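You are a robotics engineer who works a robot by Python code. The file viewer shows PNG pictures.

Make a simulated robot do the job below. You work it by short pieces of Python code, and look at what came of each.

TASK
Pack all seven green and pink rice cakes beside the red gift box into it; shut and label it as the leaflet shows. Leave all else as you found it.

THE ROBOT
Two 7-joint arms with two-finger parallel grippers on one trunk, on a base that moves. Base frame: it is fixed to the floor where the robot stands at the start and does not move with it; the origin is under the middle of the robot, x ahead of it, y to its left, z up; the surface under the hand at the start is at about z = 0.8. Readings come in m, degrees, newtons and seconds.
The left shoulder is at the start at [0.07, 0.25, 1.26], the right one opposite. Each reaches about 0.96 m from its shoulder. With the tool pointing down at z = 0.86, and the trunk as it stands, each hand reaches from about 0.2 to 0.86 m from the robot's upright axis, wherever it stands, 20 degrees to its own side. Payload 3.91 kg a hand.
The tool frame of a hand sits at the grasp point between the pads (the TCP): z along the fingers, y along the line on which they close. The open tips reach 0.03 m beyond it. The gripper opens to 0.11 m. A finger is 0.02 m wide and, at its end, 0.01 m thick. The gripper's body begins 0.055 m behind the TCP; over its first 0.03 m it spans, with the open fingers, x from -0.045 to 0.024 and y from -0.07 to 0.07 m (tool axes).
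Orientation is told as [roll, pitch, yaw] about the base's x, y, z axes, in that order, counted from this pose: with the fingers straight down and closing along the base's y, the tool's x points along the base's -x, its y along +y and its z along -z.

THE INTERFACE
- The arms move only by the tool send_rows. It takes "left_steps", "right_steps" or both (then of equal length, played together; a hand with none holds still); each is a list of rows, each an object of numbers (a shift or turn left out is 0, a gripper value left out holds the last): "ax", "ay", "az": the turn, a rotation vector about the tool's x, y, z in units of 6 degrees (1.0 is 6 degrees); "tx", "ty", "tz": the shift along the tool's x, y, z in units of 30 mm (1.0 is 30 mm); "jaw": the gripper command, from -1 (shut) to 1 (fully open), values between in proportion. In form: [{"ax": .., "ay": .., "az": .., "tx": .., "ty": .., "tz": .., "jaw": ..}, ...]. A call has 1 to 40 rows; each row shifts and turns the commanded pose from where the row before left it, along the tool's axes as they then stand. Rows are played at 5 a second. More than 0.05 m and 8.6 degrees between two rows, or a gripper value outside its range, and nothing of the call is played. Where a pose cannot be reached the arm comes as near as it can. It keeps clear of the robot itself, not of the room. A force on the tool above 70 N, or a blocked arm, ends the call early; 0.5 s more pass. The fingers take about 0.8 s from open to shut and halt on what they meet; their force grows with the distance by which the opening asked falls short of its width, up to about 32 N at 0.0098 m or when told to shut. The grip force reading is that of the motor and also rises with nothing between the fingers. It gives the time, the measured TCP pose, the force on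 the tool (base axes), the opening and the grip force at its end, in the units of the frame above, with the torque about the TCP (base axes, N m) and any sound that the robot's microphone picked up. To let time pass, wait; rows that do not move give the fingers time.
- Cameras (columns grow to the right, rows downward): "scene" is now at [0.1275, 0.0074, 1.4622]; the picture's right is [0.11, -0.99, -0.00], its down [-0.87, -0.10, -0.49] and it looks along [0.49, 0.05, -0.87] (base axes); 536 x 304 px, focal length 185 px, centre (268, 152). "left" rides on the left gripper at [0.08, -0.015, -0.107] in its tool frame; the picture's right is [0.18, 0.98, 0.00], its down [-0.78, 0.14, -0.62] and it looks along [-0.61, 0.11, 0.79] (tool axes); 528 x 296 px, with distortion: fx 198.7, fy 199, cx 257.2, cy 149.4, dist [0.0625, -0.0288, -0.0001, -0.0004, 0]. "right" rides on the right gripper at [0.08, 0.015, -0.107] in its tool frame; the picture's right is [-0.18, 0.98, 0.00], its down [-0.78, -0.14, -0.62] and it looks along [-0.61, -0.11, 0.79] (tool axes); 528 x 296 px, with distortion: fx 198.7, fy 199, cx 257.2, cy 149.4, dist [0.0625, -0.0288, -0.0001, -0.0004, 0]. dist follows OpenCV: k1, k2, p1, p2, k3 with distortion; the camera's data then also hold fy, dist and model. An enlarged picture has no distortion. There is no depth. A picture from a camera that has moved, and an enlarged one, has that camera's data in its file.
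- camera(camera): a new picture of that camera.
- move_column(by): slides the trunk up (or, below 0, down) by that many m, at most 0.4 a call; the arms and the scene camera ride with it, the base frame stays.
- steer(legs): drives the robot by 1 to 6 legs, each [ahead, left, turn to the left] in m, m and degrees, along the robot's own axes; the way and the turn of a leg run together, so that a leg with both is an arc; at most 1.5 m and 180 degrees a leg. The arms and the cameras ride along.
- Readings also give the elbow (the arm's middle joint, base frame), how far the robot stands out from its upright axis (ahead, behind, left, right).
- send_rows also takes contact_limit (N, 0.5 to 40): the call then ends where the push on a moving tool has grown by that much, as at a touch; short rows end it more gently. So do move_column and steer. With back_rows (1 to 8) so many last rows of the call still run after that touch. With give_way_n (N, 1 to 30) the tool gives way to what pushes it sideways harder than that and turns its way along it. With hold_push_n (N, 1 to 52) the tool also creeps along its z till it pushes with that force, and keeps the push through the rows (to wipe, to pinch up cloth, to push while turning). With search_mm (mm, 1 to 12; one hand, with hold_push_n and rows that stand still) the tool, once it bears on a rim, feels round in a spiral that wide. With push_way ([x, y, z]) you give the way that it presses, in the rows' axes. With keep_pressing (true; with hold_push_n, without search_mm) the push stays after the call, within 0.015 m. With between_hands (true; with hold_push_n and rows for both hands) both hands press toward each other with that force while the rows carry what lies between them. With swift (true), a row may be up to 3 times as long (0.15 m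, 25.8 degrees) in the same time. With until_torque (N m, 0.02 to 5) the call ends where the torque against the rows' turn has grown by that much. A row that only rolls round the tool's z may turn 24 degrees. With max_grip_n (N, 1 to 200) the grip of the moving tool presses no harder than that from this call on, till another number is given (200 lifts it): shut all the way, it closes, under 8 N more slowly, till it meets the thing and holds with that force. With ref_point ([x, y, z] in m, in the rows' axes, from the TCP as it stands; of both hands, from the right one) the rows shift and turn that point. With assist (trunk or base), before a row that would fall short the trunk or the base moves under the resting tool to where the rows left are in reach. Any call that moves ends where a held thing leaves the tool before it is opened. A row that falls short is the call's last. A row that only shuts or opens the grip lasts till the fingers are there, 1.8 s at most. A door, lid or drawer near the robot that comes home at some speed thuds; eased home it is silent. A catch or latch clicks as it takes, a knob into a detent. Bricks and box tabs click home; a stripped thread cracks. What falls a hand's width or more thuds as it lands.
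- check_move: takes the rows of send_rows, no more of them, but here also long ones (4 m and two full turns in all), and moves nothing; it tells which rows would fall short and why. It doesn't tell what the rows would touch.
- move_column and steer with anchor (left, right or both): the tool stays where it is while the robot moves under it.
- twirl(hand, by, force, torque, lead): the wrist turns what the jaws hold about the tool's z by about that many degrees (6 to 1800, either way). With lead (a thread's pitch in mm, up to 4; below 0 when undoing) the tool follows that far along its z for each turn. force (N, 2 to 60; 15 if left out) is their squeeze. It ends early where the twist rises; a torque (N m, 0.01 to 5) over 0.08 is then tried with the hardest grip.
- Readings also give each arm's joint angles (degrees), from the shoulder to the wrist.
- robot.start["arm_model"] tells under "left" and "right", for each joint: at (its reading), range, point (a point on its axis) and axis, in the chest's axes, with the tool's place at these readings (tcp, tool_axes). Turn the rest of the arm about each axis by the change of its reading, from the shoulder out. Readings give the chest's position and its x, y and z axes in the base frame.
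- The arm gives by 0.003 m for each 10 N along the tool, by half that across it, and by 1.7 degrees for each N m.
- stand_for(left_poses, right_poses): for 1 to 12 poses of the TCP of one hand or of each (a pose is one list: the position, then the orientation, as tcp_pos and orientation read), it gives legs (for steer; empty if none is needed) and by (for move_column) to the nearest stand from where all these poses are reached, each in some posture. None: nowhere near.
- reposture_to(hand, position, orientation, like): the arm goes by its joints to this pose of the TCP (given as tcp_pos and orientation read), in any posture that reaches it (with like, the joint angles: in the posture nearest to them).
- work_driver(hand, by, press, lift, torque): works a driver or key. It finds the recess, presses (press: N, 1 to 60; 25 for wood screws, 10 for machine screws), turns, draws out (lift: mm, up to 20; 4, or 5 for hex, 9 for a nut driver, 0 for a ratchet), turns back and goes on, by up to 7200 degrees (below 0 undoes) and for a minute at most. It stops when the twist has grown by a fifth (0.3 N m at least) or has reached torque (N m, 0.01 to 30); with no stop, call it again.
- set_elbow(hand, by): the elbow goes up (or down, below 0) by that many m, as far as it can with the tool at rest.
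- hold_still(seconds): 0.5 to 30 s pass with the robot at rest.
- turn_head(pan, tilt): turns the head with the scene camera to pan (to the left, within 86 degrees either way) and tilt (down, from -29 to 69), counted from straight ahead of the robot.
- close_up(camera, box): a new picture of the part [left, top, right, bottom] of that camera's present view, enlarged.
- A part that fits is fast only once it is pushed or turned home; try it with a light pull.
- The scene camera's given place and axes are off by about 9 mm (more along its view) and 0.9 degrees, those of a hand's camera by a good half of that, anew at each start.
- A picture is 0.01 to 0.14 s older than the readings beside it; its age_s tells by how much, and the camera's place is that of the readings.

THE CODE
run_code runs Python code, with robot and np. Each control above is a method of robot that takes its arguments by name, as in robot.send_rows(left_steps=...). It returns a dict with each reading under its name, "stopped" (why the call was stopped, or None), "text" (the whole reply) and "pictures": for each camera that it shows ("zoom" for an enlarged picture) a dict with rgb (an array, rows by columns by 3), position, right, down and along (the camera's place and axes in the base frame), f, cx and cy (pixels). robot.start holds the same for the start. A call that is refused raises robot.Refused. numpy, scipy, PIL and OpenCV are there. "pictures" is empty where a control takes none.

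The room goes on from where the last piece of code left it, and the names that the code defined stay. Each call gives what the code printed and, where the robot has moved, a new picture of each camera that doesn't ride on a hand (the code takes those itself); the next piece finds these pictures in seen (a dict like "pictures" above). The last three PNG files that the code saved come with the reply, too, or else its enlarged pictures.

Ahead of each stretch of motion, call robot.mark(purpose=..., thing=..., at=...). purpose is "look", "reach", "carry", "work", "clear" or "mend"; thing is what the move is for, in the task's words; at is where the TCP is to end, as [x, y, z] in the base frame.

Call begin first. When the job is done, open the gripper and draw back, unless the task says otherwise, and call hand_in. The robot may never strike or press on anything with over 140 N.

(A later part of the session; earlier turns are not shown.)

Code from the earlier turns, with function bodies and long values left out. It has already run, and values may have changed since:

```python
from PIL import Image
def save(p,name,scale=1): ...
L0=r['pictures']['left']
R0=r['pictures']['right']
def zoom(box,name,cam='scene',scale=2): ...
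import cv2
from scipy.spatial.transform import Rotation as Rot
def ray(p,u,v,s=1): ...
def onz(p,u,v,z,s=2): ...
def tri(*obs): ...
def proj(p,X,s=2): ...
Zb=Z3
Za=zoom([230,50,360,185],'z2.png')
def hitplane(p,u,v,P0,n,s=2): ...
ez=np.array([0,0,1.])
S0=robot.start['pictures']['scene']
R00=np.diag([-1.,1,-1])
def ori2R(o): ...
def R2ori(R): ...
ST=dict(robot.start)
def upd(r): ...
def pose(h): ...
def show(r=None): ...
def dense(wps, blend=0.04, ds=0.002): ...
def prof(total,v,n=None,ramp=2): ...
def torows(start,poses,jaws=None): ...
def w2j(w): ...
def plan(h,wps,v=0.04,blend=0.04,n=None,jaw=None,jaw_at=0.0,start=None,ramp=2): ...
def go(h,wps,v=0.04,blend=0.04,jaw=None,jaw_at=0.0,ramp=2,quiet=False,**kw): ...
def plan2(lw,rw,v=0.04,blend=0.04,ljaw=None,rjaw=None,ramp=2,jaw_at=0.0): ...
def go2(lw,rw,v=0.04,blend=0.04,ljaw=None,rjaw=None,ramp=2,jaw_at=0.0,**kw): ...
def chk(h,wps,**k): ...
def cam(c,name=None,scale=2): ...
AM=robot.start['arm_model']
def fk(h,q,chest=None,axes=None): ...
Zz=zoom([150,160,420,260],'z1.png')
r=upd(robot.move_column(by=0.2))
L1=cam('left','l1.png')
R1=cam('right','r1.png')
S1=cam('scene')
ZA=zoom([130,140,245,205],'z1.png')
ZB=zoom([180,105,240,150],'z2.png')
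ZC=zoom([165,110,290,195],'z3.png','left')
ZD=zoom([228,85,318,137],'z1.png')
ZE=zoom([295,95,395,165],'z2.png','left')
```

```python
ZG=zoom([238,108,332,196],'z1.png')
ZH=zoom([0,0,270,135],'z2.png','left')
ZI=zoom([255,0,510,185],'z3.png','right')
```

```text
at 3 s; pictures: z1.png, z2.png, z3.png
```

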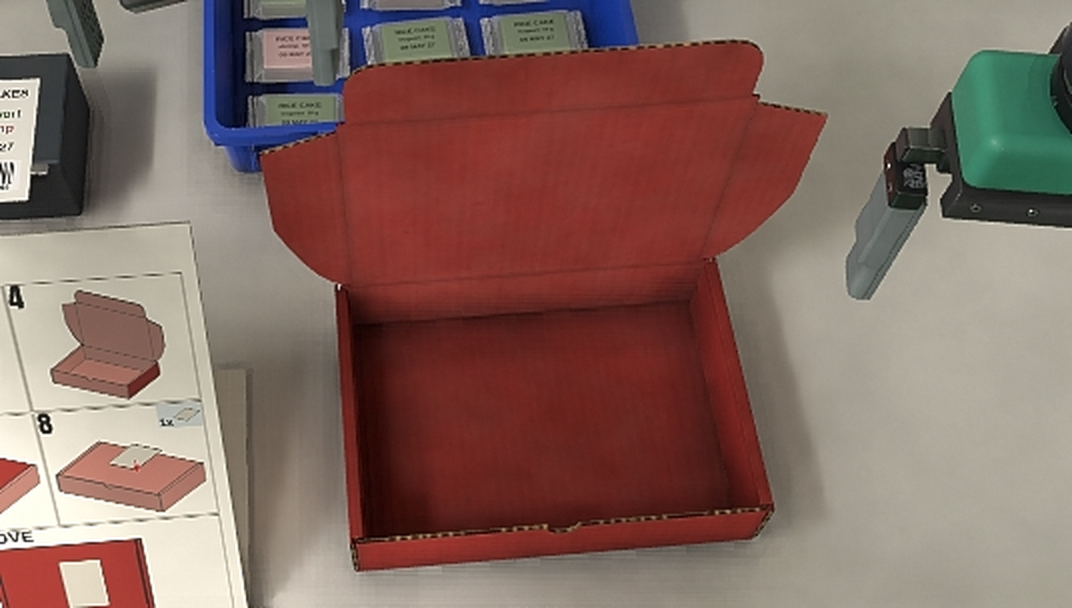

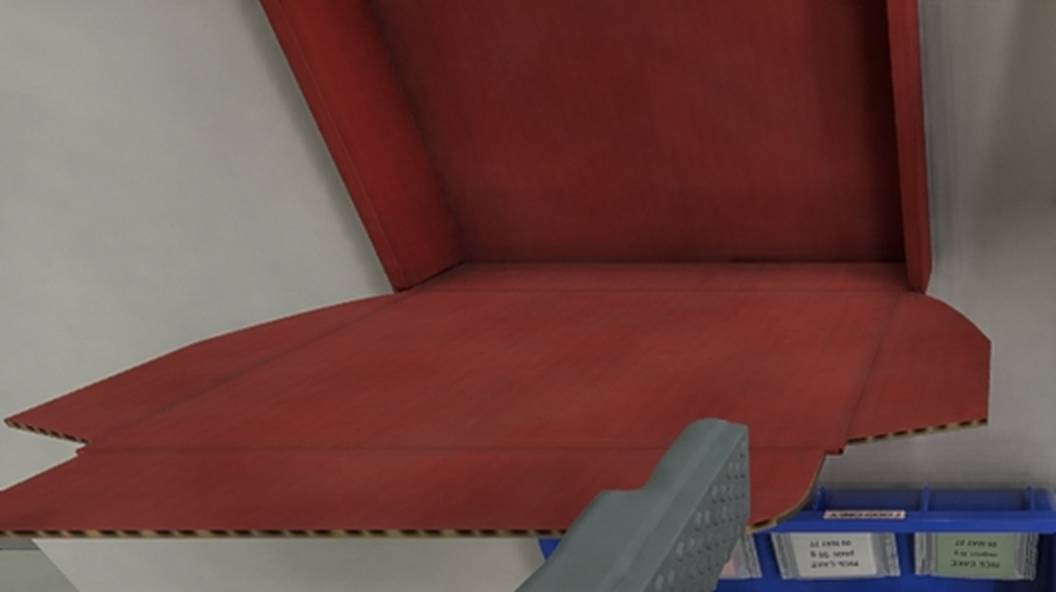

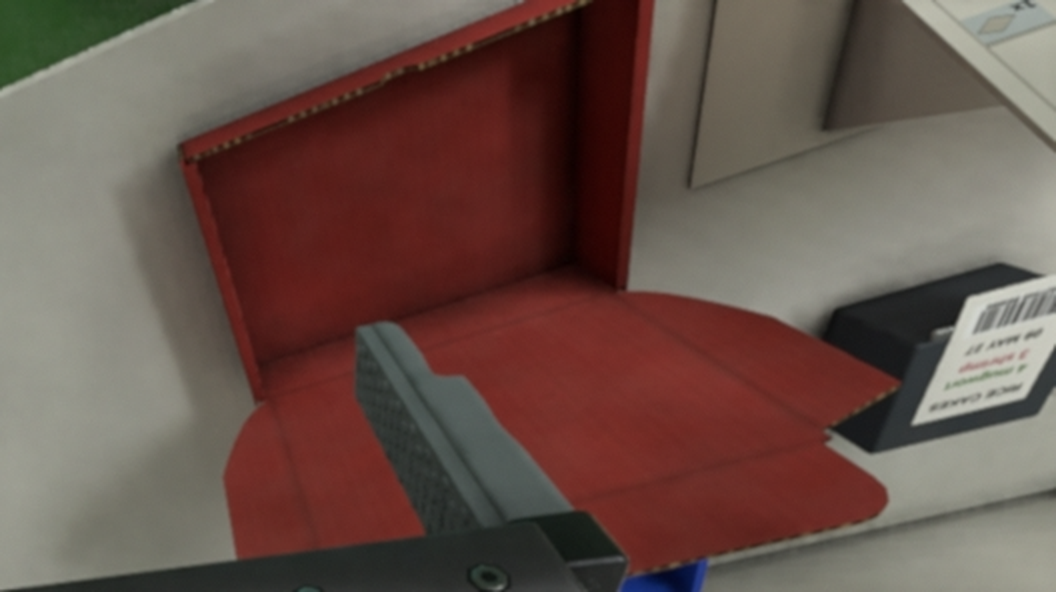

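```python
from scipy.optimize import least_squares
OBS=[]  # (cam, pic, scale, name, u, v, sigma_px)
def add(camn,p,d,s=2,sig=2.0):
    for k,(u,v) in d.items(): OBS.append((camn,{kk:vv for kk,vv in p.items() if kk!='rgb'},s,k,u,v,sig))
add('scene',Zb,dict(FLt=(217,505),FRt=(843,459),BLt=(196,156),BRt=(747,118),FLb=(222,559),FRb=(808,513),notch=(531,494),flBR=(705,190)),sig=3)
add('scene',Za,dict(wR=(755,167),cR=(699,145),kR=(722,246),lfTR=(213,236),lfBR=(274,597),stBR=(277,405)))
add('scene',ZG,dict(FLt=(352,541),FRt=(774,505),BLt=(336,285),BRt=(717,258),FLb=(355,571),FRb=(754,537),notch=(565,531),wR=(828,114),cR=(757,96),wL=(260,153),cL=(338,123),lfTR=(189,222),stBR=(247,369),flBR=(690,298),kR=(793,196),kL=(275,232)))
add('scene',ZA,dict(lfBR=(1057,540),lfTR=(975,2)))
add('left',ZH,dict(BRt=(394,291),BLt=(926,291),flBR=(464,262),wR=(4,421),cR=(77,452),wL=(988,421),cL=(845,452),kR=(195,343),kL=(991,341)))
add('right',ZI,dict(FRt=(183,162),FRb=(178,146),BRt=(254,402),BLt=(628,290),wL=(900,385),cL=(829,440),kL=(775,319),kR=(224,476),stBR=(691,188),labFR=(913,425),labNR=(968,296),notch=(399,70)))
add('left',L0,dict(lfTR=(787,476),BLt=(449,222),stBR=(558,143),kL=(501,302)))
add('left',L1,dict(lfTR=(573,92),stBR=(541,86)))
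add('right',R0,dict(FRt=(551,167),FRb=(546,142),BLt=(985,277),notch=(797,72),tabFR=(62,222)),sig=2.5)
add('right',R1,dict(tabFR=(204,148)))
add('scene',S0,dict(tabFR=(436,179)),1,1); add('scene',S1,dict(tabFR=(402,195)),1,1)
add('scene',ZB,dict(labFL=(386,204),labFR=(579,194),labNR=(557,431),labNL=(353,443),dspBotR=(663,460)))
add('left',ZE,dict(labNR=(467,102),labNL=(754,107),labFR=(373,446),dspBotR=(299,97)))
add('scene',ZD,dict(tFM=(462,215),tFR=(655,202),tMM=(471,319),tNL=(277,446),tMR=(673,307)))
add('left',ZC,dict(tFM=(463,440),tFR=(244,441),tMM=(443,321),tNL=(677,183)))
CAL={c:np.zeros(6) for c in('scene','left','right')}
def corr(p,c,e=None):
    e=CAL[c] if e is None else e
    M=np.array([p['right'],p['down'],p['along']]).T
    M2=M@Rot.from_rotvec(e[3:]).as_matrix()
    q=dict(p); q['position']=np.array(p['position'])+M@e[:3]; q['right'],q['down'],q['along']=M2.T; return q
PT={}
def bundle(extra=None,verbose=True):
    names=sorted({o[3] for o in OBS if sum(1 for x in OBS if x[3]==o[3])>1})
    X0=[tri(*[(o[1],o[4],o[5],o[2]) for o in OBS if o[3]==n])[0] for n in names]
    cams=['scene','left','right']; sg={'scene':[.005,.005,.008]+[np.radians(.55)]*3,'left':[.003,.003,.004]+[np.radians(.33)]*3}; sg['right']=sg['left']
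    ob=[o for o in OBS if o[3] in names]
    def res(x):
        E={c:x[6*i:6*i+6] for i,c in enumerate(cams)}; P=dict(zip(names,x[18:].reshape(-1,3))); r=[]
        for c,p,s,n,u,v,sig in ob: r+=list((proj(corr(p,c,E[c]),P[n],s)-[u,v])/sig)
        for c in cams: r+=list(E[c]/sg[c])
        if extra: r+=list(extra(P,E))
        return np.array(r)
    s=least_squares(res,np.r_[np.concatenate([CAL[c] for c in cams]),np.ravel(X0)],loss='soft_l1',x_scale=0.01)
    for i,c in enumerate(cams): CAL[c]=s.x[6*i:6*i+6]; print(c,CAL[c][:3]*1000,np.degrees(CAL[c][3:]))
    PT.update(zip(names,s.x[18:].reshape(-1,3))); rr=res(s.x)
    if verbose:
        for n in names: print(n,PT[n],[round(float(np.hypot(*rr[2*i:2*i+2])),1) for i,o in enumerate(ob) if o[3]==n])
bundle(lambda P,E:[(P[n][2]-P['FLb'][2])/0.002 for n in('FRb','tabFR','dspBotR')])
```

```text
scene [-0.7985 -7.6014  7.8554] [0.1084 0.1053 0.5952]
left [-3.6906 -1.7299  1.2806] [ 0.1376  0.0776 -0.1265]
right [  2.038   -0.4367 -10.9776] [-0.0176  0.7424  0.064 ]
BLt [0.5983 0.1201 0.8606] [0.3, 0.6, 1.1, 0.8, 0.8, 0.7]
BRt [ 0.6482 -0.1559  0.8608] [0.9, 0.7, 0.3, 1.4]
FLb [0.4077 0.0849 0.8012] [0.3, 0.3]
FLt [0.4077 0.0836 0.8631] [0.1, 0.1]
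FRb [ 0.4593 -0.1905  0.8016] [1.0, 0.3, 0.1, 0.6]
FRt [ 0.4576 -0.1898  0.8629] [0.3, 1.5, 0.2, 0.8]
cL [0.6012 0.1083 1.0489] [1.0, 0.5, 0.0]
cR [ 0.645  -0.1416  1.0522] [0.3, 0.5, 0.4]
dspBotR [0.6784 0.3398 0.8013] [0.1, 0.1]
flBR [ 0.6431 -0.1456  0.8102] [0.9, 0.7, 0.5]
kL [0.5898 0.1551 0.9438] [1.3, 0.2, 1.0, 0.3]
kR [ 0.6537 -0.191   0.9438] [1.6, 1.9, 0.6, 0.7]
labFR [0.7535 0.3735 0.8765] [0.2, 0.2, 0.2]
labNL [0.6289 0.4306 0.8744] [0.4, 0.3]
labNR [0.6414 0.3546 0.8744] [1.0, 0.2, 0.2]
lfBR [0.3625 0.1501 0.8138] [0.2, 0.1]
lfTR [0.5123 0.1781 1.0668] [1.3, 0.3, 0.5, 0.0, 0.9]
notch [ 0.4305 -0.0537  0.8577] [0.9, 0.4, 0.8, 1.7]
stBR [0.554  0.1853 0.8026] [0.3, 0.4, 0.2, 0.4, 0.6]
tFM [0.9392 0.1021 0.8335] [0.1, 0.1]
tFR [0.9601 0.0034 0.8313] [0.2, 0.1]
tMM [0.8652 0.0897 0.839 ] [0.1, 0.1]
tNL [0.7868 0.1764 0.8268] [0.5, 0.4]
tabFR [ 0.4572 -0.5925  0.8006] [0.6, 1.1, 0.6, 0.9]
wL [0.5913 0.1555 1.026 ] [0.6, 0.1, 0.3]
wR [ 0.6544 -0.1906  1.0274] [0.3, 0.4, 0.3]
at 3 s; pictures: none, as the robot has not moved
```

```python
th=np.radians(10.4); ex=np.array([np.cos(th),np.sin(th),0]); ey=np.array([-np.sin(th),np.cos(th),0])
O=np.mean([PT[k] for k in('FLt','FRt','BLt','BRt')],0); O[2]=0; print(O)
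def B(a,b,z): return O+a*ex+b*ey+z*ez
def toB(X): X=np.array(X)-O; return np.array([X@ex,X@ey,X[2]])
for k in PT: print(k,toB(PT[k]))
cD,cC,cA=corr(ZD,'scene'),corr(ZC,'left'),corr(Za,'scene')
for z in(0.86,0.875,0.89,0.905):
    print(z,'left rim',toB(onz(cD,113,300,z))[1],toB(onz(cC,868,250,z))[1],'far',toB(onz(cD,500,84,z))[0],toB(onz(cA,420,51,z))[0],'near inner',toB(onz(cD,250,482,z))[0],toB(onz(cC,650,125,z))[0],'right',toB(onz(cD,830,240,z))[1])
print('bin bottom near',toB(onz(cD,200,561,0.801)),toB(onz(cC,700,47,0.801)))
# cake outlines at mid height
for nm,pts in dict(FM=[(367,365),(560,372),(563,458),(377,455)],FL=[(589,367),(783,370),(780,456),(591,453)],ML=[(578,238),(789,242),(784,338),(584,333)],MM=[(332,246),(540,235),(556,335),(354,345)],FR=[(137,370),(329,365),(354,453),(164,459)]).items():
    X=np.array([toB(onz(cC,u,v,0.817)) for u,v in pts]); print(nm,X.mean(0),X[:,:2].round(3).tolist())
H=cv2.getPerspectiveTransform(np.float32([(603,338),(867,316),(894,450),(640,471)]),np.float32([(0,0),(279,0),(279,194),(0,194)]))
print(cv2.perspectiveTransform(np.float32([[(726,357),(796,351),(814,430),(745,436)]]),H))
ZJ=zoom([200,182,236,202],'z1.png'); ZK=zoom([152,186,190,206],'z2.png')
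```

```text
[ 0.528  -0.0355  0.    ]
BLt [0.0972 0.1404 0.8606]
BRt [ 0.0966 -0.1401  0.8608]
FLb [-0.0965  0.1401  0.8012]
FLt [-0.0968  0.1388  0.8631]
FRb [-0.0955 -0.14    0.8016]
FRt [-0.097  -0.1391  0.8629]
cL [0.098  0.1282 1.0489]
cR [ 0.0959 -0.1255  1.0522]
dspBotR [0.2157 0.3419 0.8013]
flBR [ 0.0934 -0.1291  0.8102]
kL [0.0952 0.1763 0.9438]
kR [ 0.0956 -0.1757  0.9438]
labFR [0.2957 0.3616 0.8765]
labNL [0.1834 0.4402 0.8744]
labNR [0.182  0.3632 0.8744]
lfBR [-0.1292  0.2124  0.8138]
lfTR [0.0232 0.2129 1.0668]
notch [-0.0991 -0.0003  0.8577]
stBR [0.0655 0.2125 0.8026]
tFM [0.4293 0.0611 0.8335]
tFR [ 0.4321 -0.0397  0.8313]
tMM [0.3543 0.0623 0.839 ]
tNL [0.2928 0.1617 0.8268]
tabFR [-0.1701 -0.535   0.8006]
wL [0.0968 0.1764 1.026 ]
wR [ 0.0964 -0.1754  1.0274]
0.86 left rim 0.23670122077712674 0.23566389390738726 far 0.4939520901725311 0.500274489855105 near inner 0.24580625767538644 0.2455575275858787 right -0.1176891404769658
0.875 left rim 0.23440565998601584 0.2338011858247508 far 0.4776537984861629 0.4783442424646666 near inner 0.2341642233396847 0.23634171027169348 right -0.11333485062182959
0.89 left rim 0.23211009919490494 0.2319384777421144 far 0.46135550679979503 0.45641399507422825 near inner 0.222522189003983 0.2271258929575083 right -0.10898056076669344
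0.905 left rim 0.22981453840379396 0.230075769659478 far 0.44505721511342683 0.4344837476837897 near inner 0.21088015466828114 0.21791007564332318 right -0.10462627091155724
bin bottom near [0.2457 0.2032 0.801 ] [0.246  0.1709 0.801 ]
FM [0.4283 0.0605 0.817 ] [[0.398, 0.019], [0.403, 0.106], [0.457, 0.103], [0.455, 0.015]]
FL [0.4277 0.1621 0.817 ] [[0.4, 0.119], [0.401, 0.207], [0.456, 0.206], [0.454, 0.117]]
ML [0.3547 0.1627 0.817 ] [[0.327, 0.119], [0.329, 0.207], [0.382, 0.207], [0.379, 0.118]]
MM [0.356  0.0596 0.817 ] [[0.331, 0.015], [0.326, 0.103], [0.381, 0.105], [0.386, 0.015]]
FR [ 0.4277 -0.0417  0.817 ] [[0.401, -0.085], [0.398, 0.002], [0.454, 0.004], [0.458, -0.087]]
[[[122.6727  40.4218]
  [197.2844  40.1759]
  [197.6198 154.8894]
  [122.346  155.3073]]]
at 3 s; pictures: z1.png, z2.png
```

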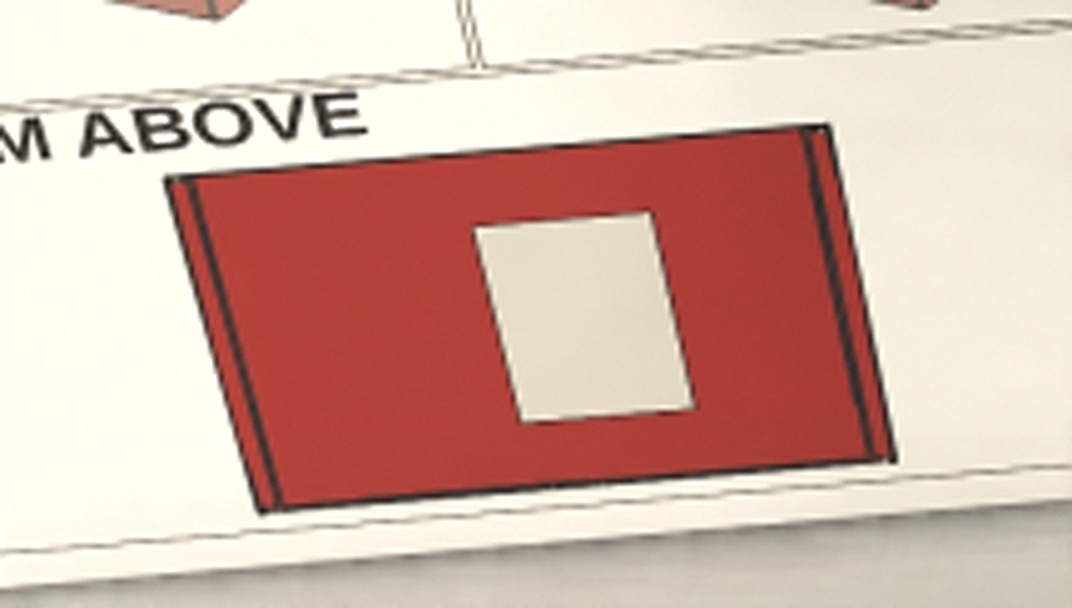

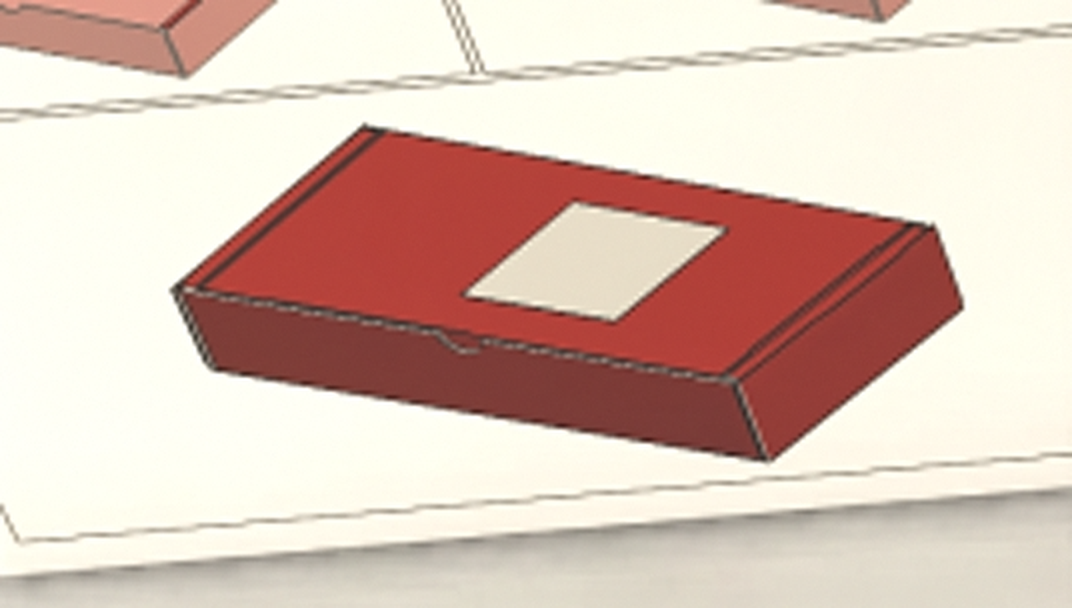

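```python
def Rz(d): return Rot.from_euler('z',d,degrees=True).as_matrix()
RB=Rz(10.4)
def RBo(yaw=0,pa=0,pb=0):
    # tool down with yaw (box frame), then lean: pb about box b axis (+: fingers toward robot), pa about box a axis (+: fingers to left)
    return RB@Rot.from_euler('yx',[pb,pa],degrees=True).as_matrix()@Rz(yaw)@R00
def jac(h,q,c,A):
    t,R,P,Ax=fk(h,q,c,A); return t,R,P,np.vstack([np.cross(Ax,t-P).T,Ax.T])
def ik(h,q,p,R,c=None,A=None,it=60,null=None):
    q=np.array(q,float); lo,hi=np.array(AM[h]['range']).T
    for _ in range(it):
        t,Q,P,J=jac(h,q,c,A); e=np.r_[p-t,0.3*Rot.from_matrix(R@Q.T).as_rotvec()]; J=J*np.r_[1,1,1,.3,.3,.3][:,None]
        if np.linalg.norm(e)<2e-4 and null is None: break
        act=np.ones(7,bool)
        for k in range(3):
            Jk=J*act; Ji=Jk.T@np.linalg.inv(Jk@Jk.T+1e-4*np.eye(6)); dq=np.degrees(Ji@e)
            if null is not None: dq+=(np.eye(7)-Ji@Jk)@null(q,P)*act
            bad=((q>=hi-1e-6)&(dq>0))|((q<=lo+1e-6)&(dq<0))
            if not bad.any(): break
            act&=~bad
        m=np.abs(dq).max(); q=np.clip(q+dq*min(1,10/max(m,1e-9)),lo,hi)
    t,Q,P,J=jac(h,q,c,A); return q,np.linalg.norm(p-t),np.degrees(np.linalg.norm(Rot.from_matrix(R@Q.T).as_rotvec())),P
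lidpts=np.array([B(0.097,b,z) for b in np.linspace(-.128,.128,15) for z in np.linspace(.86,1.103,14)]+[B(0.097,s*b,z) for s in(-1,1) for b in(.15,.176) for z in np.linspace(.92,1.035,7)])
leafpts=np.array([B(-0.129+0.152*t,b,0.814+0.253*t) for b in np.linspace(.212,.70,25) for t in np.linspace(0,1,16)])
def segd(pts,a,b):
    d=b-a; t=np.clip((pts-a)@d/(d@d),0,1); return np.linalg.norm(pts-a-t[:,None]*d,axis=1).min()
def swivels(h,p,R,c,A,obst,q0=None):
    out=[]; w=p-0.19*R[:,2]; m=AM[h]; s=c+A@np.array(m['point'][1]); d=np.linalg.norm(w-s)
    if d>0.769: return d,None
    u=(w-s)/d; x=(0.4**2-0.37**2+d*d)/(2*d); rr=np.sqrt(max(0.16-x*x,0)); up=ez-u*(u@ez); up/=np.linalg.norm(up); side=np.cross(u,up)*(1 if h=='right' else -1)
    for sw in(30,60,90,120):
        e=s+u*x+rr*(up*np.cos(np.radians(sw))+side*np.sin(np.radians(sw))); out.append(round(min(segd(obst,e,w)-0.05,segd(obst,s,e)-0.065),3))
    return round(d,3),out
for (a0,b0,hd,zs) in [(-0.39,0.17,15,1.36),(-0.39,0.17,25,1.38),(-0.39,0.2,25,1.38),(-0.38,0.2,30,1.40),(-0.38,0.15,35,1.42)]:
    c=B(a0,b0,zs);A=Rz(10.4+hd); print((a0,b0,hd,zs),'shoulder',toB(c+A@np.array(AM['right']['point'][1])))
    for nm,(a,b,pb) in dict(FL=(.428,.162,-10),FM=(.428,.061,-10),ML=(.356,.162,0),MR=(.356,-.041,0),NL=(.283,.162,10),NR=(.283,-.041,10)).items():
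        print('   ',nm,swivels('right',B(a,b,0.84),RBo(-90,0,pb),c,A,lidpts))
cZ=corr(Zz,'scene'); print('legs',toB(onz(cZ,772,308,0)),toB(onz(cZ,172,362,0)),'edge',toB(onz(cZ,500,238,0.8)))
r=robot.check_move(right_steps=[dict(tz=0.1)]); print(r.keys())
```

```text
(-0.39, 0.17, 15, 1.36) shoulder [-0.2622 -0.054   1.3607]
    FL (np.float64(0.768), [np.float64(0.039), np.float64(0.032), np.float64(0.02), np.float64(0.008)])
    FM (np.float64(0.746), [np.float64(0.088), np.float64(0.063), np.float64(0.019), np.float64(-0.018)])
    ML (np.float64(0.734), [np.float64(0.089), np.float64(0.067), np.float64(0.02), np.float64(-0.029)])
    MR (np.float64(0.701), [np.float64(0.104), np.float64(0.069), np.float64(0.021), np.float64(-0.025)])
    NL (np.float64(0.702), [np.float64(0.09), np.float64(0.069), np.float64(0.017), np.float64(-0.045)])
    NR (np.float64(0.668), [np.float64(0.095), np.float64(0.061), np.float64(0.016), np.float64(-0.02)])
(-0.39, 0.17, 25, 1.38) shoulder [-0.2252 -0.0284  1.3807]
    FL (np.float64(0.739), [np.float64(0.114), np.float64(0.086), np.float64(0.034), np.float64(-0.018)])
    FM (np.float64(0.719), [np.float64(0.129), np.float64(0.096), np.float64(0.031), np.float64(-0.028)])
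    ML (np.float64(0.705), [np.float64(0.125), np.float64(0.1), np.float64(0.034), np.float64(-0.035)])
    MR (np.float64(0.679), [np.float64(0.127), np.float64(0.088), np.float64(0.034), np.float64(-0.02)])
    NL (np.float64(0.674), [np.float64(0.115), np.float64(0.094), np.float64(0.03), np.float64(-0.044)])
    NR (np.float64(0.647), [np.float64(0.112), np.float64(0.075), np.float64(0.024), np.float64(-0.021)])
(-0.39, 0.2, 25, 1.38) shoulder [-0.2252  0.0016  1.3807]
    FL (np.float64(0.732), [np.float64(0.121), np.float64(0.091), np.float64(0.034), np.float64(-0.024)])
    FM (np.float64(0.716), [np.float64(0.13), np.float64(0.096), np.float64(0.029), np.float64(-0.027)])
    ML (np.float64(0.698), [np.float64(0.128), np.float64(0.101), np.float64(0.032), np.float64(-0.034)])
    MR (np.float64(0.68), [np.float64(0.124), np.float64(0.083), np.float64(0.024), np.float64(-0.035)])
    NL (np.float64(0.666), [np.float64(0.116), np.float64(0.094), np.float64(0.029), np.float64(-0.046)])
    NR (np.float64(0.648), [np.float64(0.109), np.float64(0.069), np.float64(0.014), np.float64(-0.034)])
(-0.38, 0.2, 30, 1.4) shoulder [-0.1985  0.0167  1.4007]
    FL (np.float64(0.716), [np.float64(0.147), np.float64(0.115), np.float64(0.049), np.float64(-0.022)])
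    FM (np.float64(0.703), [np.float64(0.151), np.float64(0.115), np.float64(0.041), np.float64(-0.025)])
    ML (np.float64(0.683), [np.float64(0.146), np.float64(0.119), np.float64(0.046), np.float64(-0.034)])
    MR (np.float64(0.67), [np.float64(0.137), np.float64(0.095), np.float64(0.032), np.float64(-0.036)])
    NL (np.float64(0.652), [np.float64(0.13), np.float64(0.108), np.float64(0.041), np.float64(-0.045)])
    NR (np.float64(0.638), [np.float64(0.119), np.float64(0.078), np.float64(0.019), np.float64(-0.037)])
(-0.38, 0.15, 35, 1.42) shoulder [-0.1832 -0.0168  1.4207]
    FL (np.float64(0.722), [np.float64(0.152), np.float64(0.125), np.float64(0.063), np.float64(-0.004)])
    FM (np.float64(0.704), [np.float64(0.161), np.float64(0.128), np.float64(0.055), np.float64(-0.017)])
    ML (np.float64(0.689), [np.float64(0.151), np.float64(0.129), np.float64(0.061), np.float64(-0.022)])
    MR (np.float64(0.666), [np.float64(0.148), np.float64(0.109), np.float64(0.051), np.float64(-0.016)])
    NL (np.float64(0.66), [np.float64(0.134), np.float64(0.117), np.float64(0.056), np.float64(-0.03)])
    NR (np.float64(0.636), [np.float64(0.129), np.float64(0.092), np.float64(0.037), np.float64(-0.019)])
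legs [-0.117  -0.4877  0.    ] [-0.1218  0.6587  0.    ] edge [-0.1772  0.0729  0.8   ]
dict_keys(['stopped', 'text', 'every row is in reach', 'pictures'])
at 3 s; pictures: scene
```

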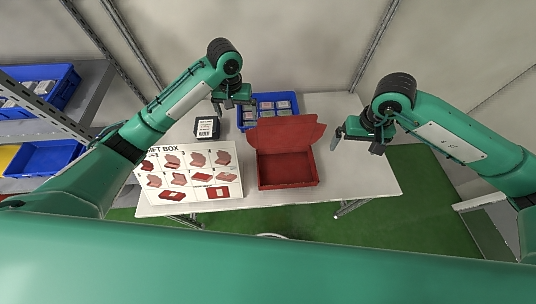

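```python
def bearing_int(*obs):
    A=[];b=[]
    for p,u,v,s in obs:
        o,d=ray(p,u,v,s); n=np.array([-d[1],d[0]]); n/=np.linalg.norm(n); A.append(n); b.append(n@o[:2])
    return np.r_[np.linalg.lstsq(np.array(A),np.array(b),rcond=None)[0],0]
Zr=zoom([0,40,150,190],'z1.png'); Zr2=zoom([400,20,528,160],'z2.png','left')
print('near post',toB(bearing_int((corr(S1,'scene'),45,105,1),(corr(L1,'left'),1020,113,2))))
print('far post',toB(bearing_int((corr(S1,'scene'),98,42,1),(corr(L1,'left'),940,455,2))))
print('table left edge',toB(onz(corr(L1,'left'),900,220,0.8)))
c=B(-0.39,0.16,1.46);A=Rz(10.4+33)
q=np.array(ST['right_joint angles']); t,R,P,_=fk('right',q,c,A); print('start',toB(t),R2ori(R))
def sim(h,q,wps,c,A,obst,every=3):
    t,R,P,_=fk(h,q,c,A); rows,poses=plan(h,wps,start=(t,R))
    for i,(p,Q) in enumerate(poses):
        q,e,ea,P=ik(h,q,p,Q,c,A)
        if i%every==0 or i==len(poses)-1: print(toB(p).round(2),q.round(0),'err %.3f %.1f'%(e,ea),'elb',toB(P[3]).round(2),'clr %.3f'%min(segd(obst,P[3],P[5])-0.05,segd(obst,P[1],P[3])-0.065))
    return q
q=sim('right',q,[(B(0.33,0.12,1.17),RBo(-70)),(B(0.356,0.06,0.84),RBo(-90))],c,A,lidpts);print()
q=sim('right',q,[(B(0.356,0.06,0.98),RBo(-90)),(B(0.12,-0.2,1.14),RBo(-90)),(B(-0.03,-0.1,1.05),RBo(-90)),(B(-0.03,0.0,0.84),RBo(-90))],c,A,lidpts)
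```

```text
near post [0.1017 0.79   0.    ]
far post [0.5479 0.8287 0.    ]
table left edge [0.2288 0.6909 0.8   ]
start [0.1001 0.2197 1.1974] [-0.0415 -0.2959 43.3185]
[0.11 0.22 1.2 ] [  51.   49.  -57.  126. -110.  105. -111.] err 0.000 0.0 elb [ 0.14 -0.14  1.3 ] clr 0.136
[0.15 0.2  1.19] [  49.   53.  -54.  121. -110.  103. -101.] err 0.000 0.0 elb [ 0.14 -0.16  1.3 ] clr 0.142
[0.19 0.18 1.19] [  47.   55.  -51.  116. -110.  102.  -89.] err 0.000 0.0 elb [ 0.13 -0.18  1.31] clr 0.148
[0.24 0.16 1.18] [  46.   56.  -48.  110. -110.  101.  -76.] err 0.000 0.0 elb [ 0.13 -0.19  1.31] clr 0.152
[0.28 0.14 1.18] [  46.   57.  -46.  103. -111.  100.  -64.] err 0.000 0.0 elb [ 0.13 -0.19  1.31] clr 0.154
[0.32 0.12 1.17] [  46.   56.  -44.   95. -112.   99.  -52.] err 0.000 0.0 elb [ 0.13 -0.19  1.31] clr 0.150
[0.34 0.1  1.07] [  38.   54.  -45.   87. -117.   88.  -49.] err 0.000 0.0 elb [ 0.11 -0.19  1.28] clr 0.122
[0.35 0.08 0.95] [  33.   49.  -47.   74. -121.   76.  -49.] err 0.000 0.0 elb [ 0.1  -0.17  1.24] clr 0.078
[0.36 0.06 0.85] [  31.   42.  -47.   56. -123.   66.  -52.] err 0.000 0.0 elb [ 0.08 -0.13  1.2 ] clr 0.030
[0.36 0.06 0.84] [  31.   40.  -48.   53. -123.   64.  -53.] err 0.000 0.0 elb [ 0.08 -0.12  1.2 ] clr 0.025

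[0.36 0.06 0.85] [  31.   42.  -47.   56. -123.   66.  -52.] err 0.000 0.0 elb [ 0.08 -0.13  1.2 ] clr 0.031
[0.35 0.06 0.96] [  32.   51.  -45.   74. -120.   76.  -44.] err 0.000 0.0 elb [ 0.09 -0.18  1.25] clr 0.082
[ 0.29 -0.01  1.02] [  21.   67.  -41.   94. -113.   76.  -38.] err 0.000 0.0 elb [ 0.06 -0.28  1.31] clr 0.129
[ 0.22 -0.09  1.07] [   6.   91.  -40.  111. -102.   59.  -33.] err 0.000 0.0 elb [ 0.03 -0.34  1.46] clr 0.151
[ 0.15 -0.17  1.12] [  4. 115. -55. 122. -92.  35. -38.] err 0.000 0.0 elb [ 0.   -0.32  1.62] clr 0.168
[ 0.06 -0.16  1.11] [   5.  117.  -66.  133. -115.   29.  -17.] err 0.000 0.0 elb [-0.   -0.32  1.62] clr 0.150
[-0.02 -0.1   1.05] [   9.  101.  -77.  141. -146.   44.   10.] err 0.000 0.0 elb [ 0.01 -0.35  1.52] clr 0.130
[-0.03 -0.05  0.95] [   9.   80.  -78.  129. -153.   53.   14.] err 0.000 0.0 elb [ 0.03 -0.33  1.37] clr 0.082
[-0.03 -0.01  0.85] [   9.   64.  -78.  114. -155.   54.   12.] err 0.000 0.0 elb [ 0.02 -0.29  1.27] clr 0.060
[-0.03  0.    0.84] [  10.   63.  -78.  112. -155.   54.   12.] err 0.000 0.0 elb [ 0.02 -0.28  1.26] clr 0.058
at 3 s; pictures: z1.png, z2.png
```

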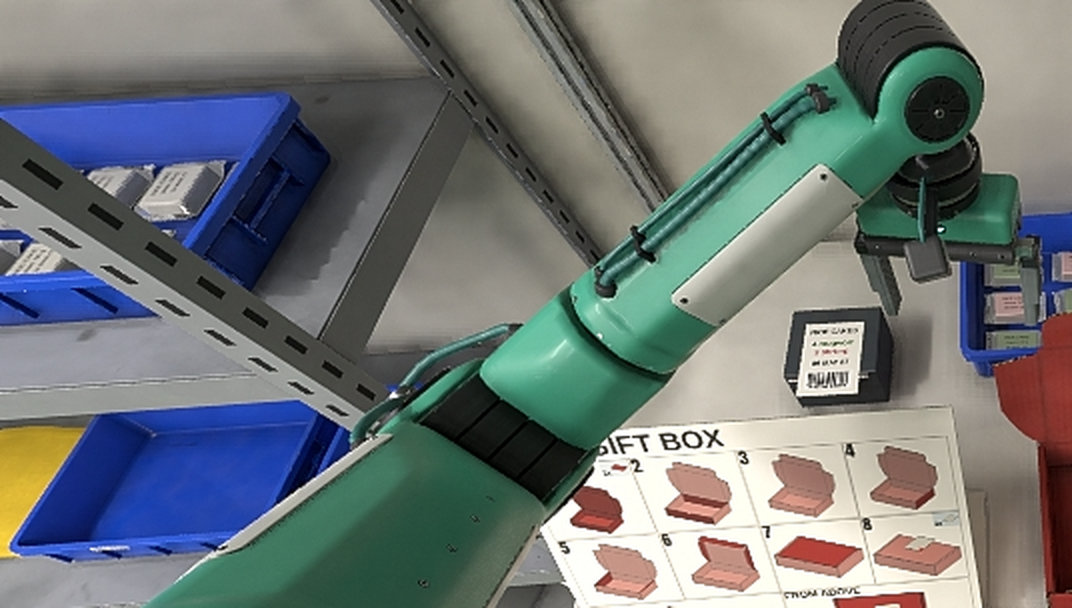

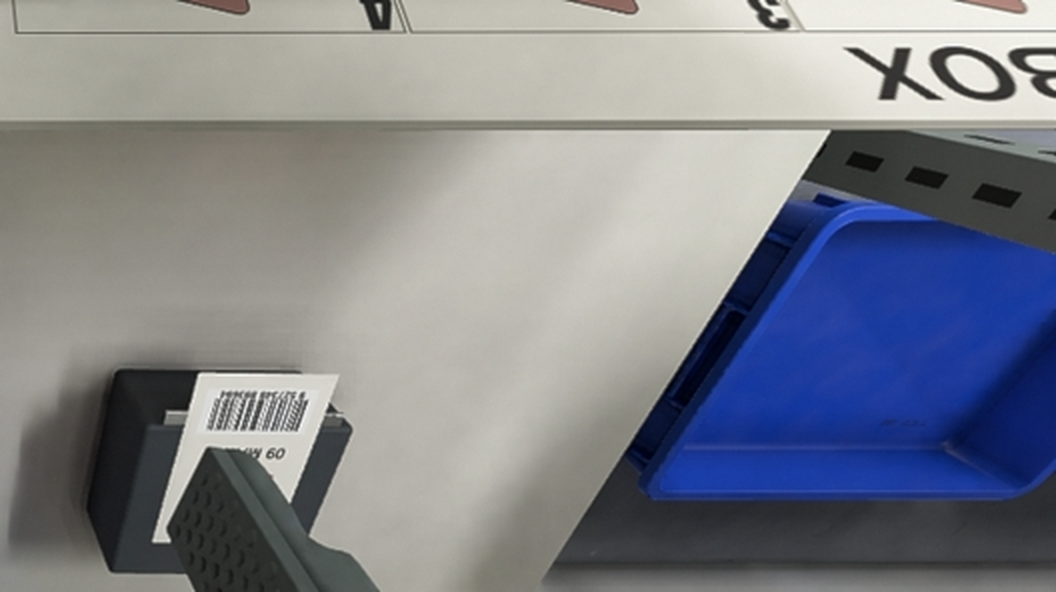

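```python
robot.mark(purpose='reach',thing='rice cakes in the bin behind the red gift box',at=B(0.10,0.22,1.194).round(3).tolist())
r=upd(robot.steer(legs=[[0.128,0.003,42.0]])); show(r)
x,y,hd=ST['robot x, y, heading']; print(toB([x,y,0]),hd-10.4,toB(ST['right_tcp_pos']),toB(ST['left_tcp_pos']))
R2=cam('right','r2.png'); L2=cam('left','l2.png'); S2=cam('scene','s2.png')
```

```text
stopped: None
left [0.4342, 0.5344, 1.1839] [0.0, 0.1, 41.3] F [0.5, -0.4, 0.7] open 0.11 g 0.0 elb [0.0993, 0.5977, 1.2284] q [47.6, 28.4, -46.4, 105.8, 56.7, -115.3, 55.2]
right [0.6045, 0.1851, 1.1937] [0.1, 0.2, 41.2] F [0.2, 0.6, 0.4] open 0.1096 g 0.0 elb [0.6935, -0.1661, 1.2956] q [51.0, 49.0, -57.2, 126.0, -109.5, 105.1, -112.8]
  | robot x, y, heading: [0.1207, 0.0467, 41.2]
[-0.3857  0.1544  0.    ] 30.800000000000004 [0.1151 0.2032 1.1937] [0.0107 0.5775 1.1839]
at 6 s; pictures: scene, r2.png, l2.png, s2.png
```

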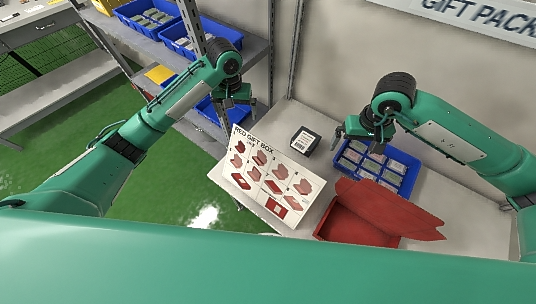

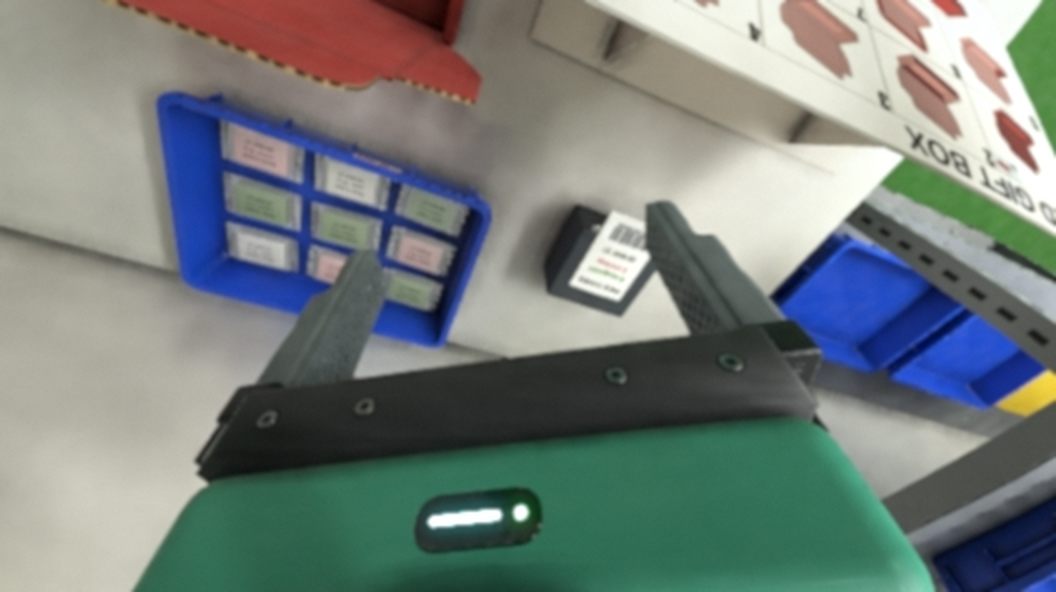

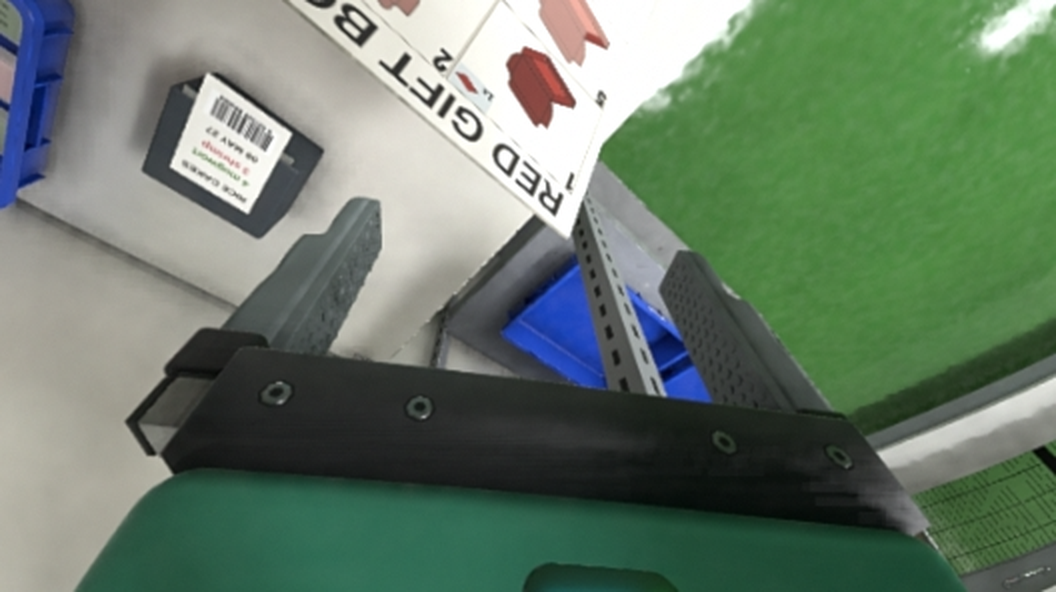

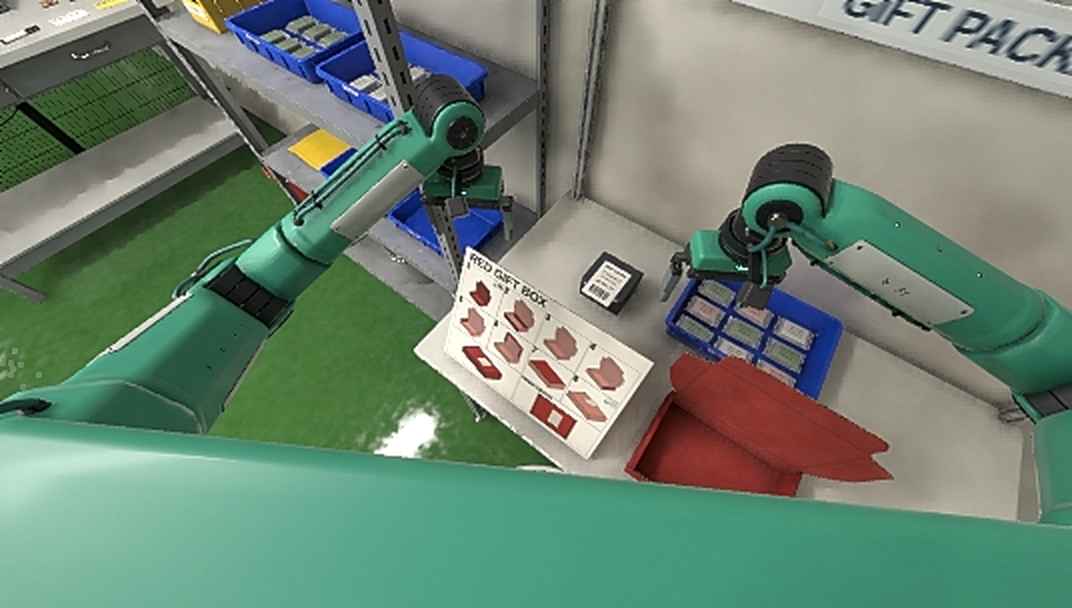

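```python
def clr(h='right',obst=None):
    t,R,P,_=fk(h,ST[h+'_joint angles']); obst=lidpts if obst is None else obst
    print('B tcp',toB(ST[h+'_tcp_pos']),'elbow',toB(ST[h+'_elbow']),'clearance %.3f'%min(segd(obst,P[3],P[5])-0.05,segd(obst,P[1],P[3])-0.065),'chest',ST['chest position'])
robot.mark(purpose='reach',thing='pink rice cake',at=B(0.356,0.162,0.98).round(3).tolist())
wps=[(B(0.30,0.175,1.13),RBo(-55)),(B(0.356,0.162,0.98),RBo(-90))]
chk('right',wps)
r=go('right',wps,v=0.045,blend=0.15,jaw=0.065,jaw_at=0.2); clr()
R3=cam('right','r3.png'); Zq=zoom([130,0,400,190],'z1.png','right')
```

```text
20 every row is in reach
stopped: None
left [0.434, 0.5347, 1.1844] [0.1, 0.0, 41.3] F [0.0, -0.2, -0.3] open 0.11 g 0.1 elb [0.0975, 0.5948, 1.2309] q [47.5, 28.4, -46.4, 105.9, 56.6, -115.2, 55.2]
right [0.8472, 0.1871, 0.9823] [0.1, 0.1, -79.3] F [0.0, 0.7, -1.5] open 0.065 g 0.1 elb [0.6688, -0.1364, 1.2352] q [41.4, 40.6, -51.1, 73.0, -124.1, 82.0, -37.1]
  | right joints allow a turn about the tool's z of: [230.0, -140.0]
  | robot x, y, heading: [0.1207, 0.0466, 41.2]
B tcp [0.3542 0.1613 0.9823] elbow [ 0.1203 -0.1247  1.2352] clearance 0.067 chest [0.1248, 0.0517, 1.4602]
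at 10 s; pictures: scene, r3.png, z1.png
```

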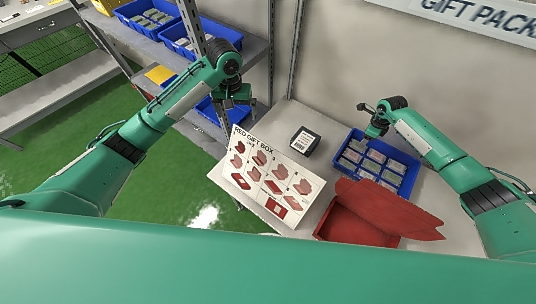

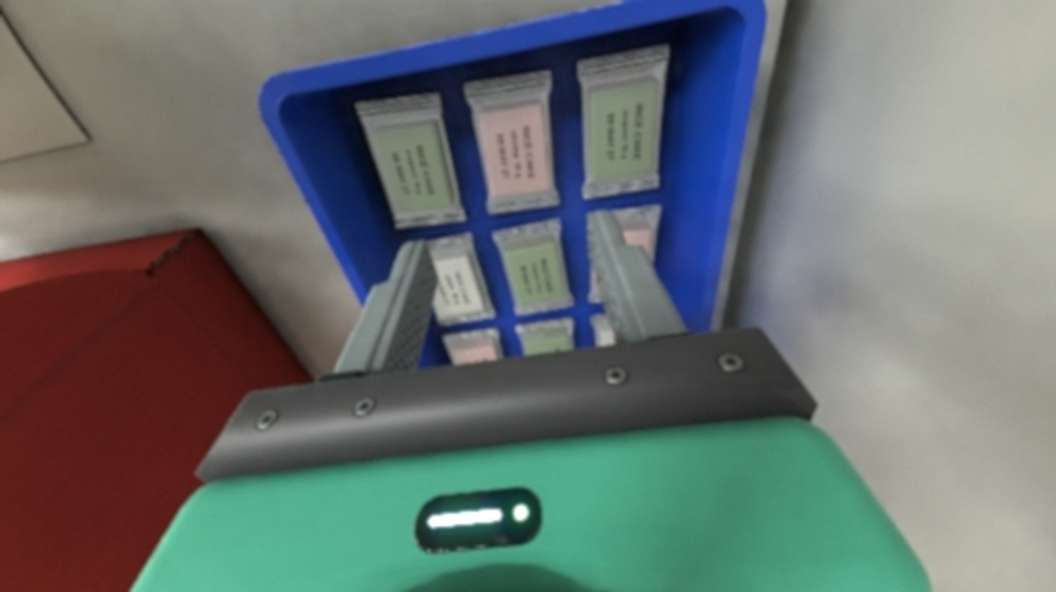

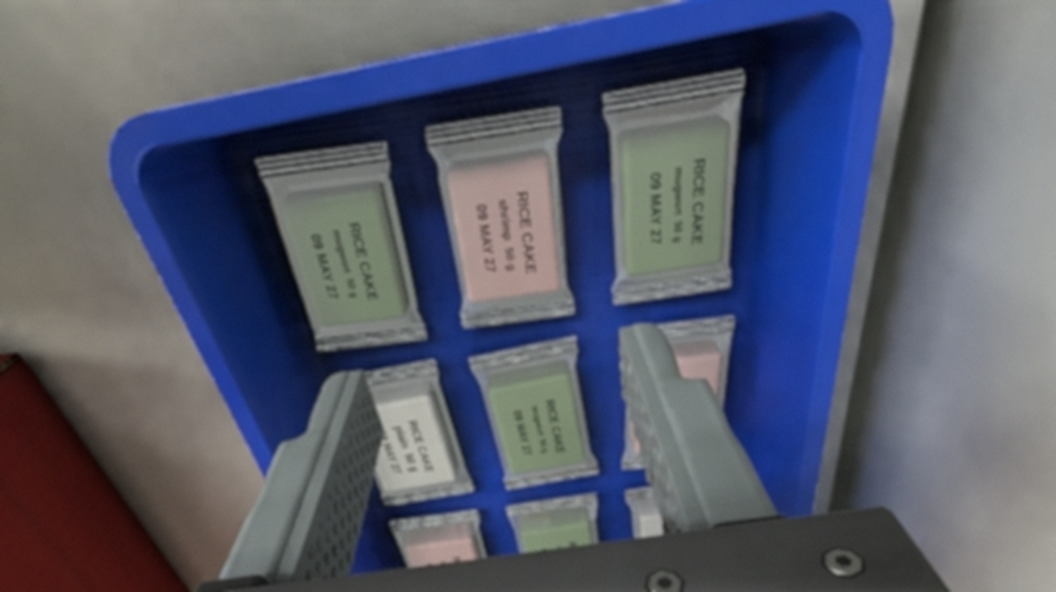

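```python
add('right',Zq,dict(MLnl=(426,126),MLfl=(561,107),MLfr=(575,314),MLnr=(461,329),FLnl=(602,91),FLfl=(744,69),FLfr=(731,290),FLnr=(612,305),MMnl=(470,355),MMfl=(577,336),MMfr=(599,476),MMnr=(507,491),tNL=(363,262),tMM=(558,426)))
add('left',ZC,dict(MLnr=(578,238),MLnl=(789,242),MLfl=(784,338),MLfr=(584,333),FLnr=(589,367),FLnl=(783,370),FLfl=(780,456),FLfr=(591,453),MMnr=(332,246),MMnl=(540,235),MMfl=(556,335),MMfr=(354,345)),sig=3)
add('right',R2,dict(labNR=(611,210),labFR=(569,284),labFL=(619,302),stBR=(529,38),wL=(477,103),dspBotR=(577,204)))
add('left',L2,dict(labNR=(209,72),labNL=(293,131),labFL=(249,213),labFR=(169,166),dspBotR=(174,85)))
add('right',R3,dict(stBR=(90,141),BLt=(150,272)),sig=4)
Zs=zoom([300,115,450,250],'z1.png'); 
bundle(lambda P,E:[(P[n][2]-P['FLb'][2])/0.002 for n in('FRb','tabFR','dspBotR')],False)
for k in sorted(PT): print(k,toB(PT[k]))
```

```text
scene [ 0.3747 -9.9739 13.4825] [0.1003 0.2781 0.8589]
left [-7.8171 -0.4696  6.7378] [ 0.1229 -0.0326  0.0634]
right [ 0.9299  0.5401 -6.9351] [-0.0309  0.5568  0.2836]
BLt [0.1008 0.136  0.8587]
BRt [ 0.0997 -0.1442  0.8574]
FLb [-0.0929  0.1367  0.8005]
FLfl [0.4577 0.2004 0.8167]
FLfr [0.4575 0.1109 0.8143]
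FLnl [0.4045 0.2019 0.8149]
FLnr [0.4022 0.1137 0.8154]
FLt [-0.0922  0.1355  0.8597]
FRb [-0.0932 -0.1426  0.8006]
FRt [-0.0944 -0.1419  0.8605]
MLfl [0.3881 0.1994 0.8128]
MLfr [0.3845 0.1117 0.8133]
MLnl [0.3343 0.202  0.8134]
MLnr [0.3297 0.1142 0.8158]
MMfl [0.3843 0.1001 0.8142]
MMfr [0.3879 0.0108 0.8156]
MMnl [0.3306 0.0979 0.8123]
MMnr [0.3341 0.01   0.8156]
cL [0.1016 0.124  1.0467]
cR [ 0.0991 -0.1297  1.0487]
dspBotR [0.2194 0.3361 0.8009]
flBR [ 0.0967 -0.1335  0.8065]
kL [0.0989 0.1719 0.9417]
kR [ 0.0986 -0.1796  0.9405]
labFL [0.3016 0.4322 0.8746]
labFR [0.2991 0.3553 0.8755]
labNL [0.1872 0.4337 0.8741]
labNR [0.1863 0.3578 0.8727]
lfBR [-0.1243  0.2092  0.8105]
lfTR [0.028  0.2089 1.0631]
notch [-0.0959 -0.0032  0.8558]
stBR [0.0695 0.2079 0.8012]
tFM [0.4362 0.0547 0.827 ]
tFR [ 0.4376 -0.0463  0.8257]
tMM [0.3688 0.0547 0.8231]
tNL [0.296  0.1566 0.8249]
tabFR [-0.1696 -0.5356  0.7997]
wL [0.1002 0.172  1.0241]
wR [ 0.0993 -0.1796  1.0239]
at 10 s; pictures: z1.png
```

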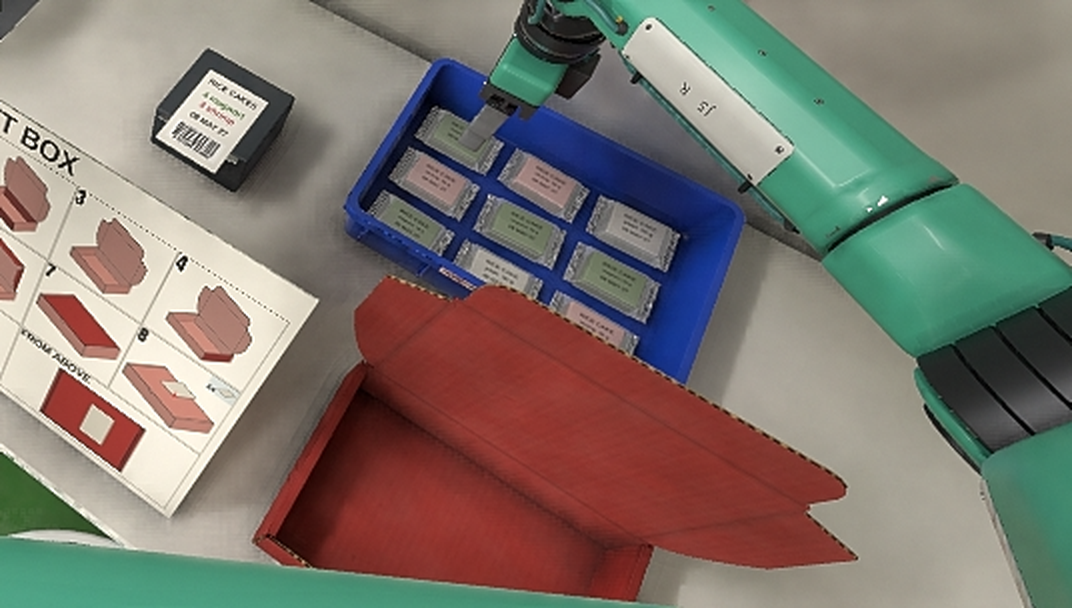

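```python
from PIL import ImageDraw
def overlay(p,c,polys,name,s=2,raw=False):
    im=Image.fromarray(p['rgb'].astype('uint8')).resize((p['rgb'].shape[1]*s,p['rgb'].shape[0]*s),Image.LANCZOS); d=ImageDraw.Draw(im)
    for q,col in([(p,'cyan')] if raw else [])+[(corr(p,c),'yellow')]:
        for poly in polys:
            uv=[tuple(proj(q,X,s)) for X in poly]
            if len(uv)==1: d.ellipse([uv[0][0]-3,uv[0][1]-3,uv[0][0]+3,uv[0][1]+3],outline=col)
            else: d.line(uv,fill=col,width=1)
    im.save(name)
def fingers(h):
    t,R=pose(h); w=ST[h+'_opening']/2; out=[]
    for sg in(-1,1):
        out.append([t+R@np.array(v) for v in[(0.01,sg*w,-0.02),(0.01,sg*w,0.03),(-0.01,sg*w,0.03),(-0.01,sg*w,-0.02)]])
        out.append([t+R@np.array(v) for v in[(0.01,sg*w,0.03),(0.01,sg*(w+.01),0.03),(0.01,sg*(w+.01),0.0)]])
    return out
Zf=zoom([170,90,340,190],'z1.png','right'); overlay(Zf,'right',fingers('right'),'z1.png',raw=True)
Zg=zoom([130,85,400,215],'z2.png','left'); overlay(Zg,'left',fingers('left'),'z2.png',raw=True)
Zh=zoom([352,112,400,150],'z3.png'); overlay(Zh,'scene',fingers('right'),'z3.png',raw=True)
```

```text
at 10 s; pictures: z1.png, z2.png, z3.png
```

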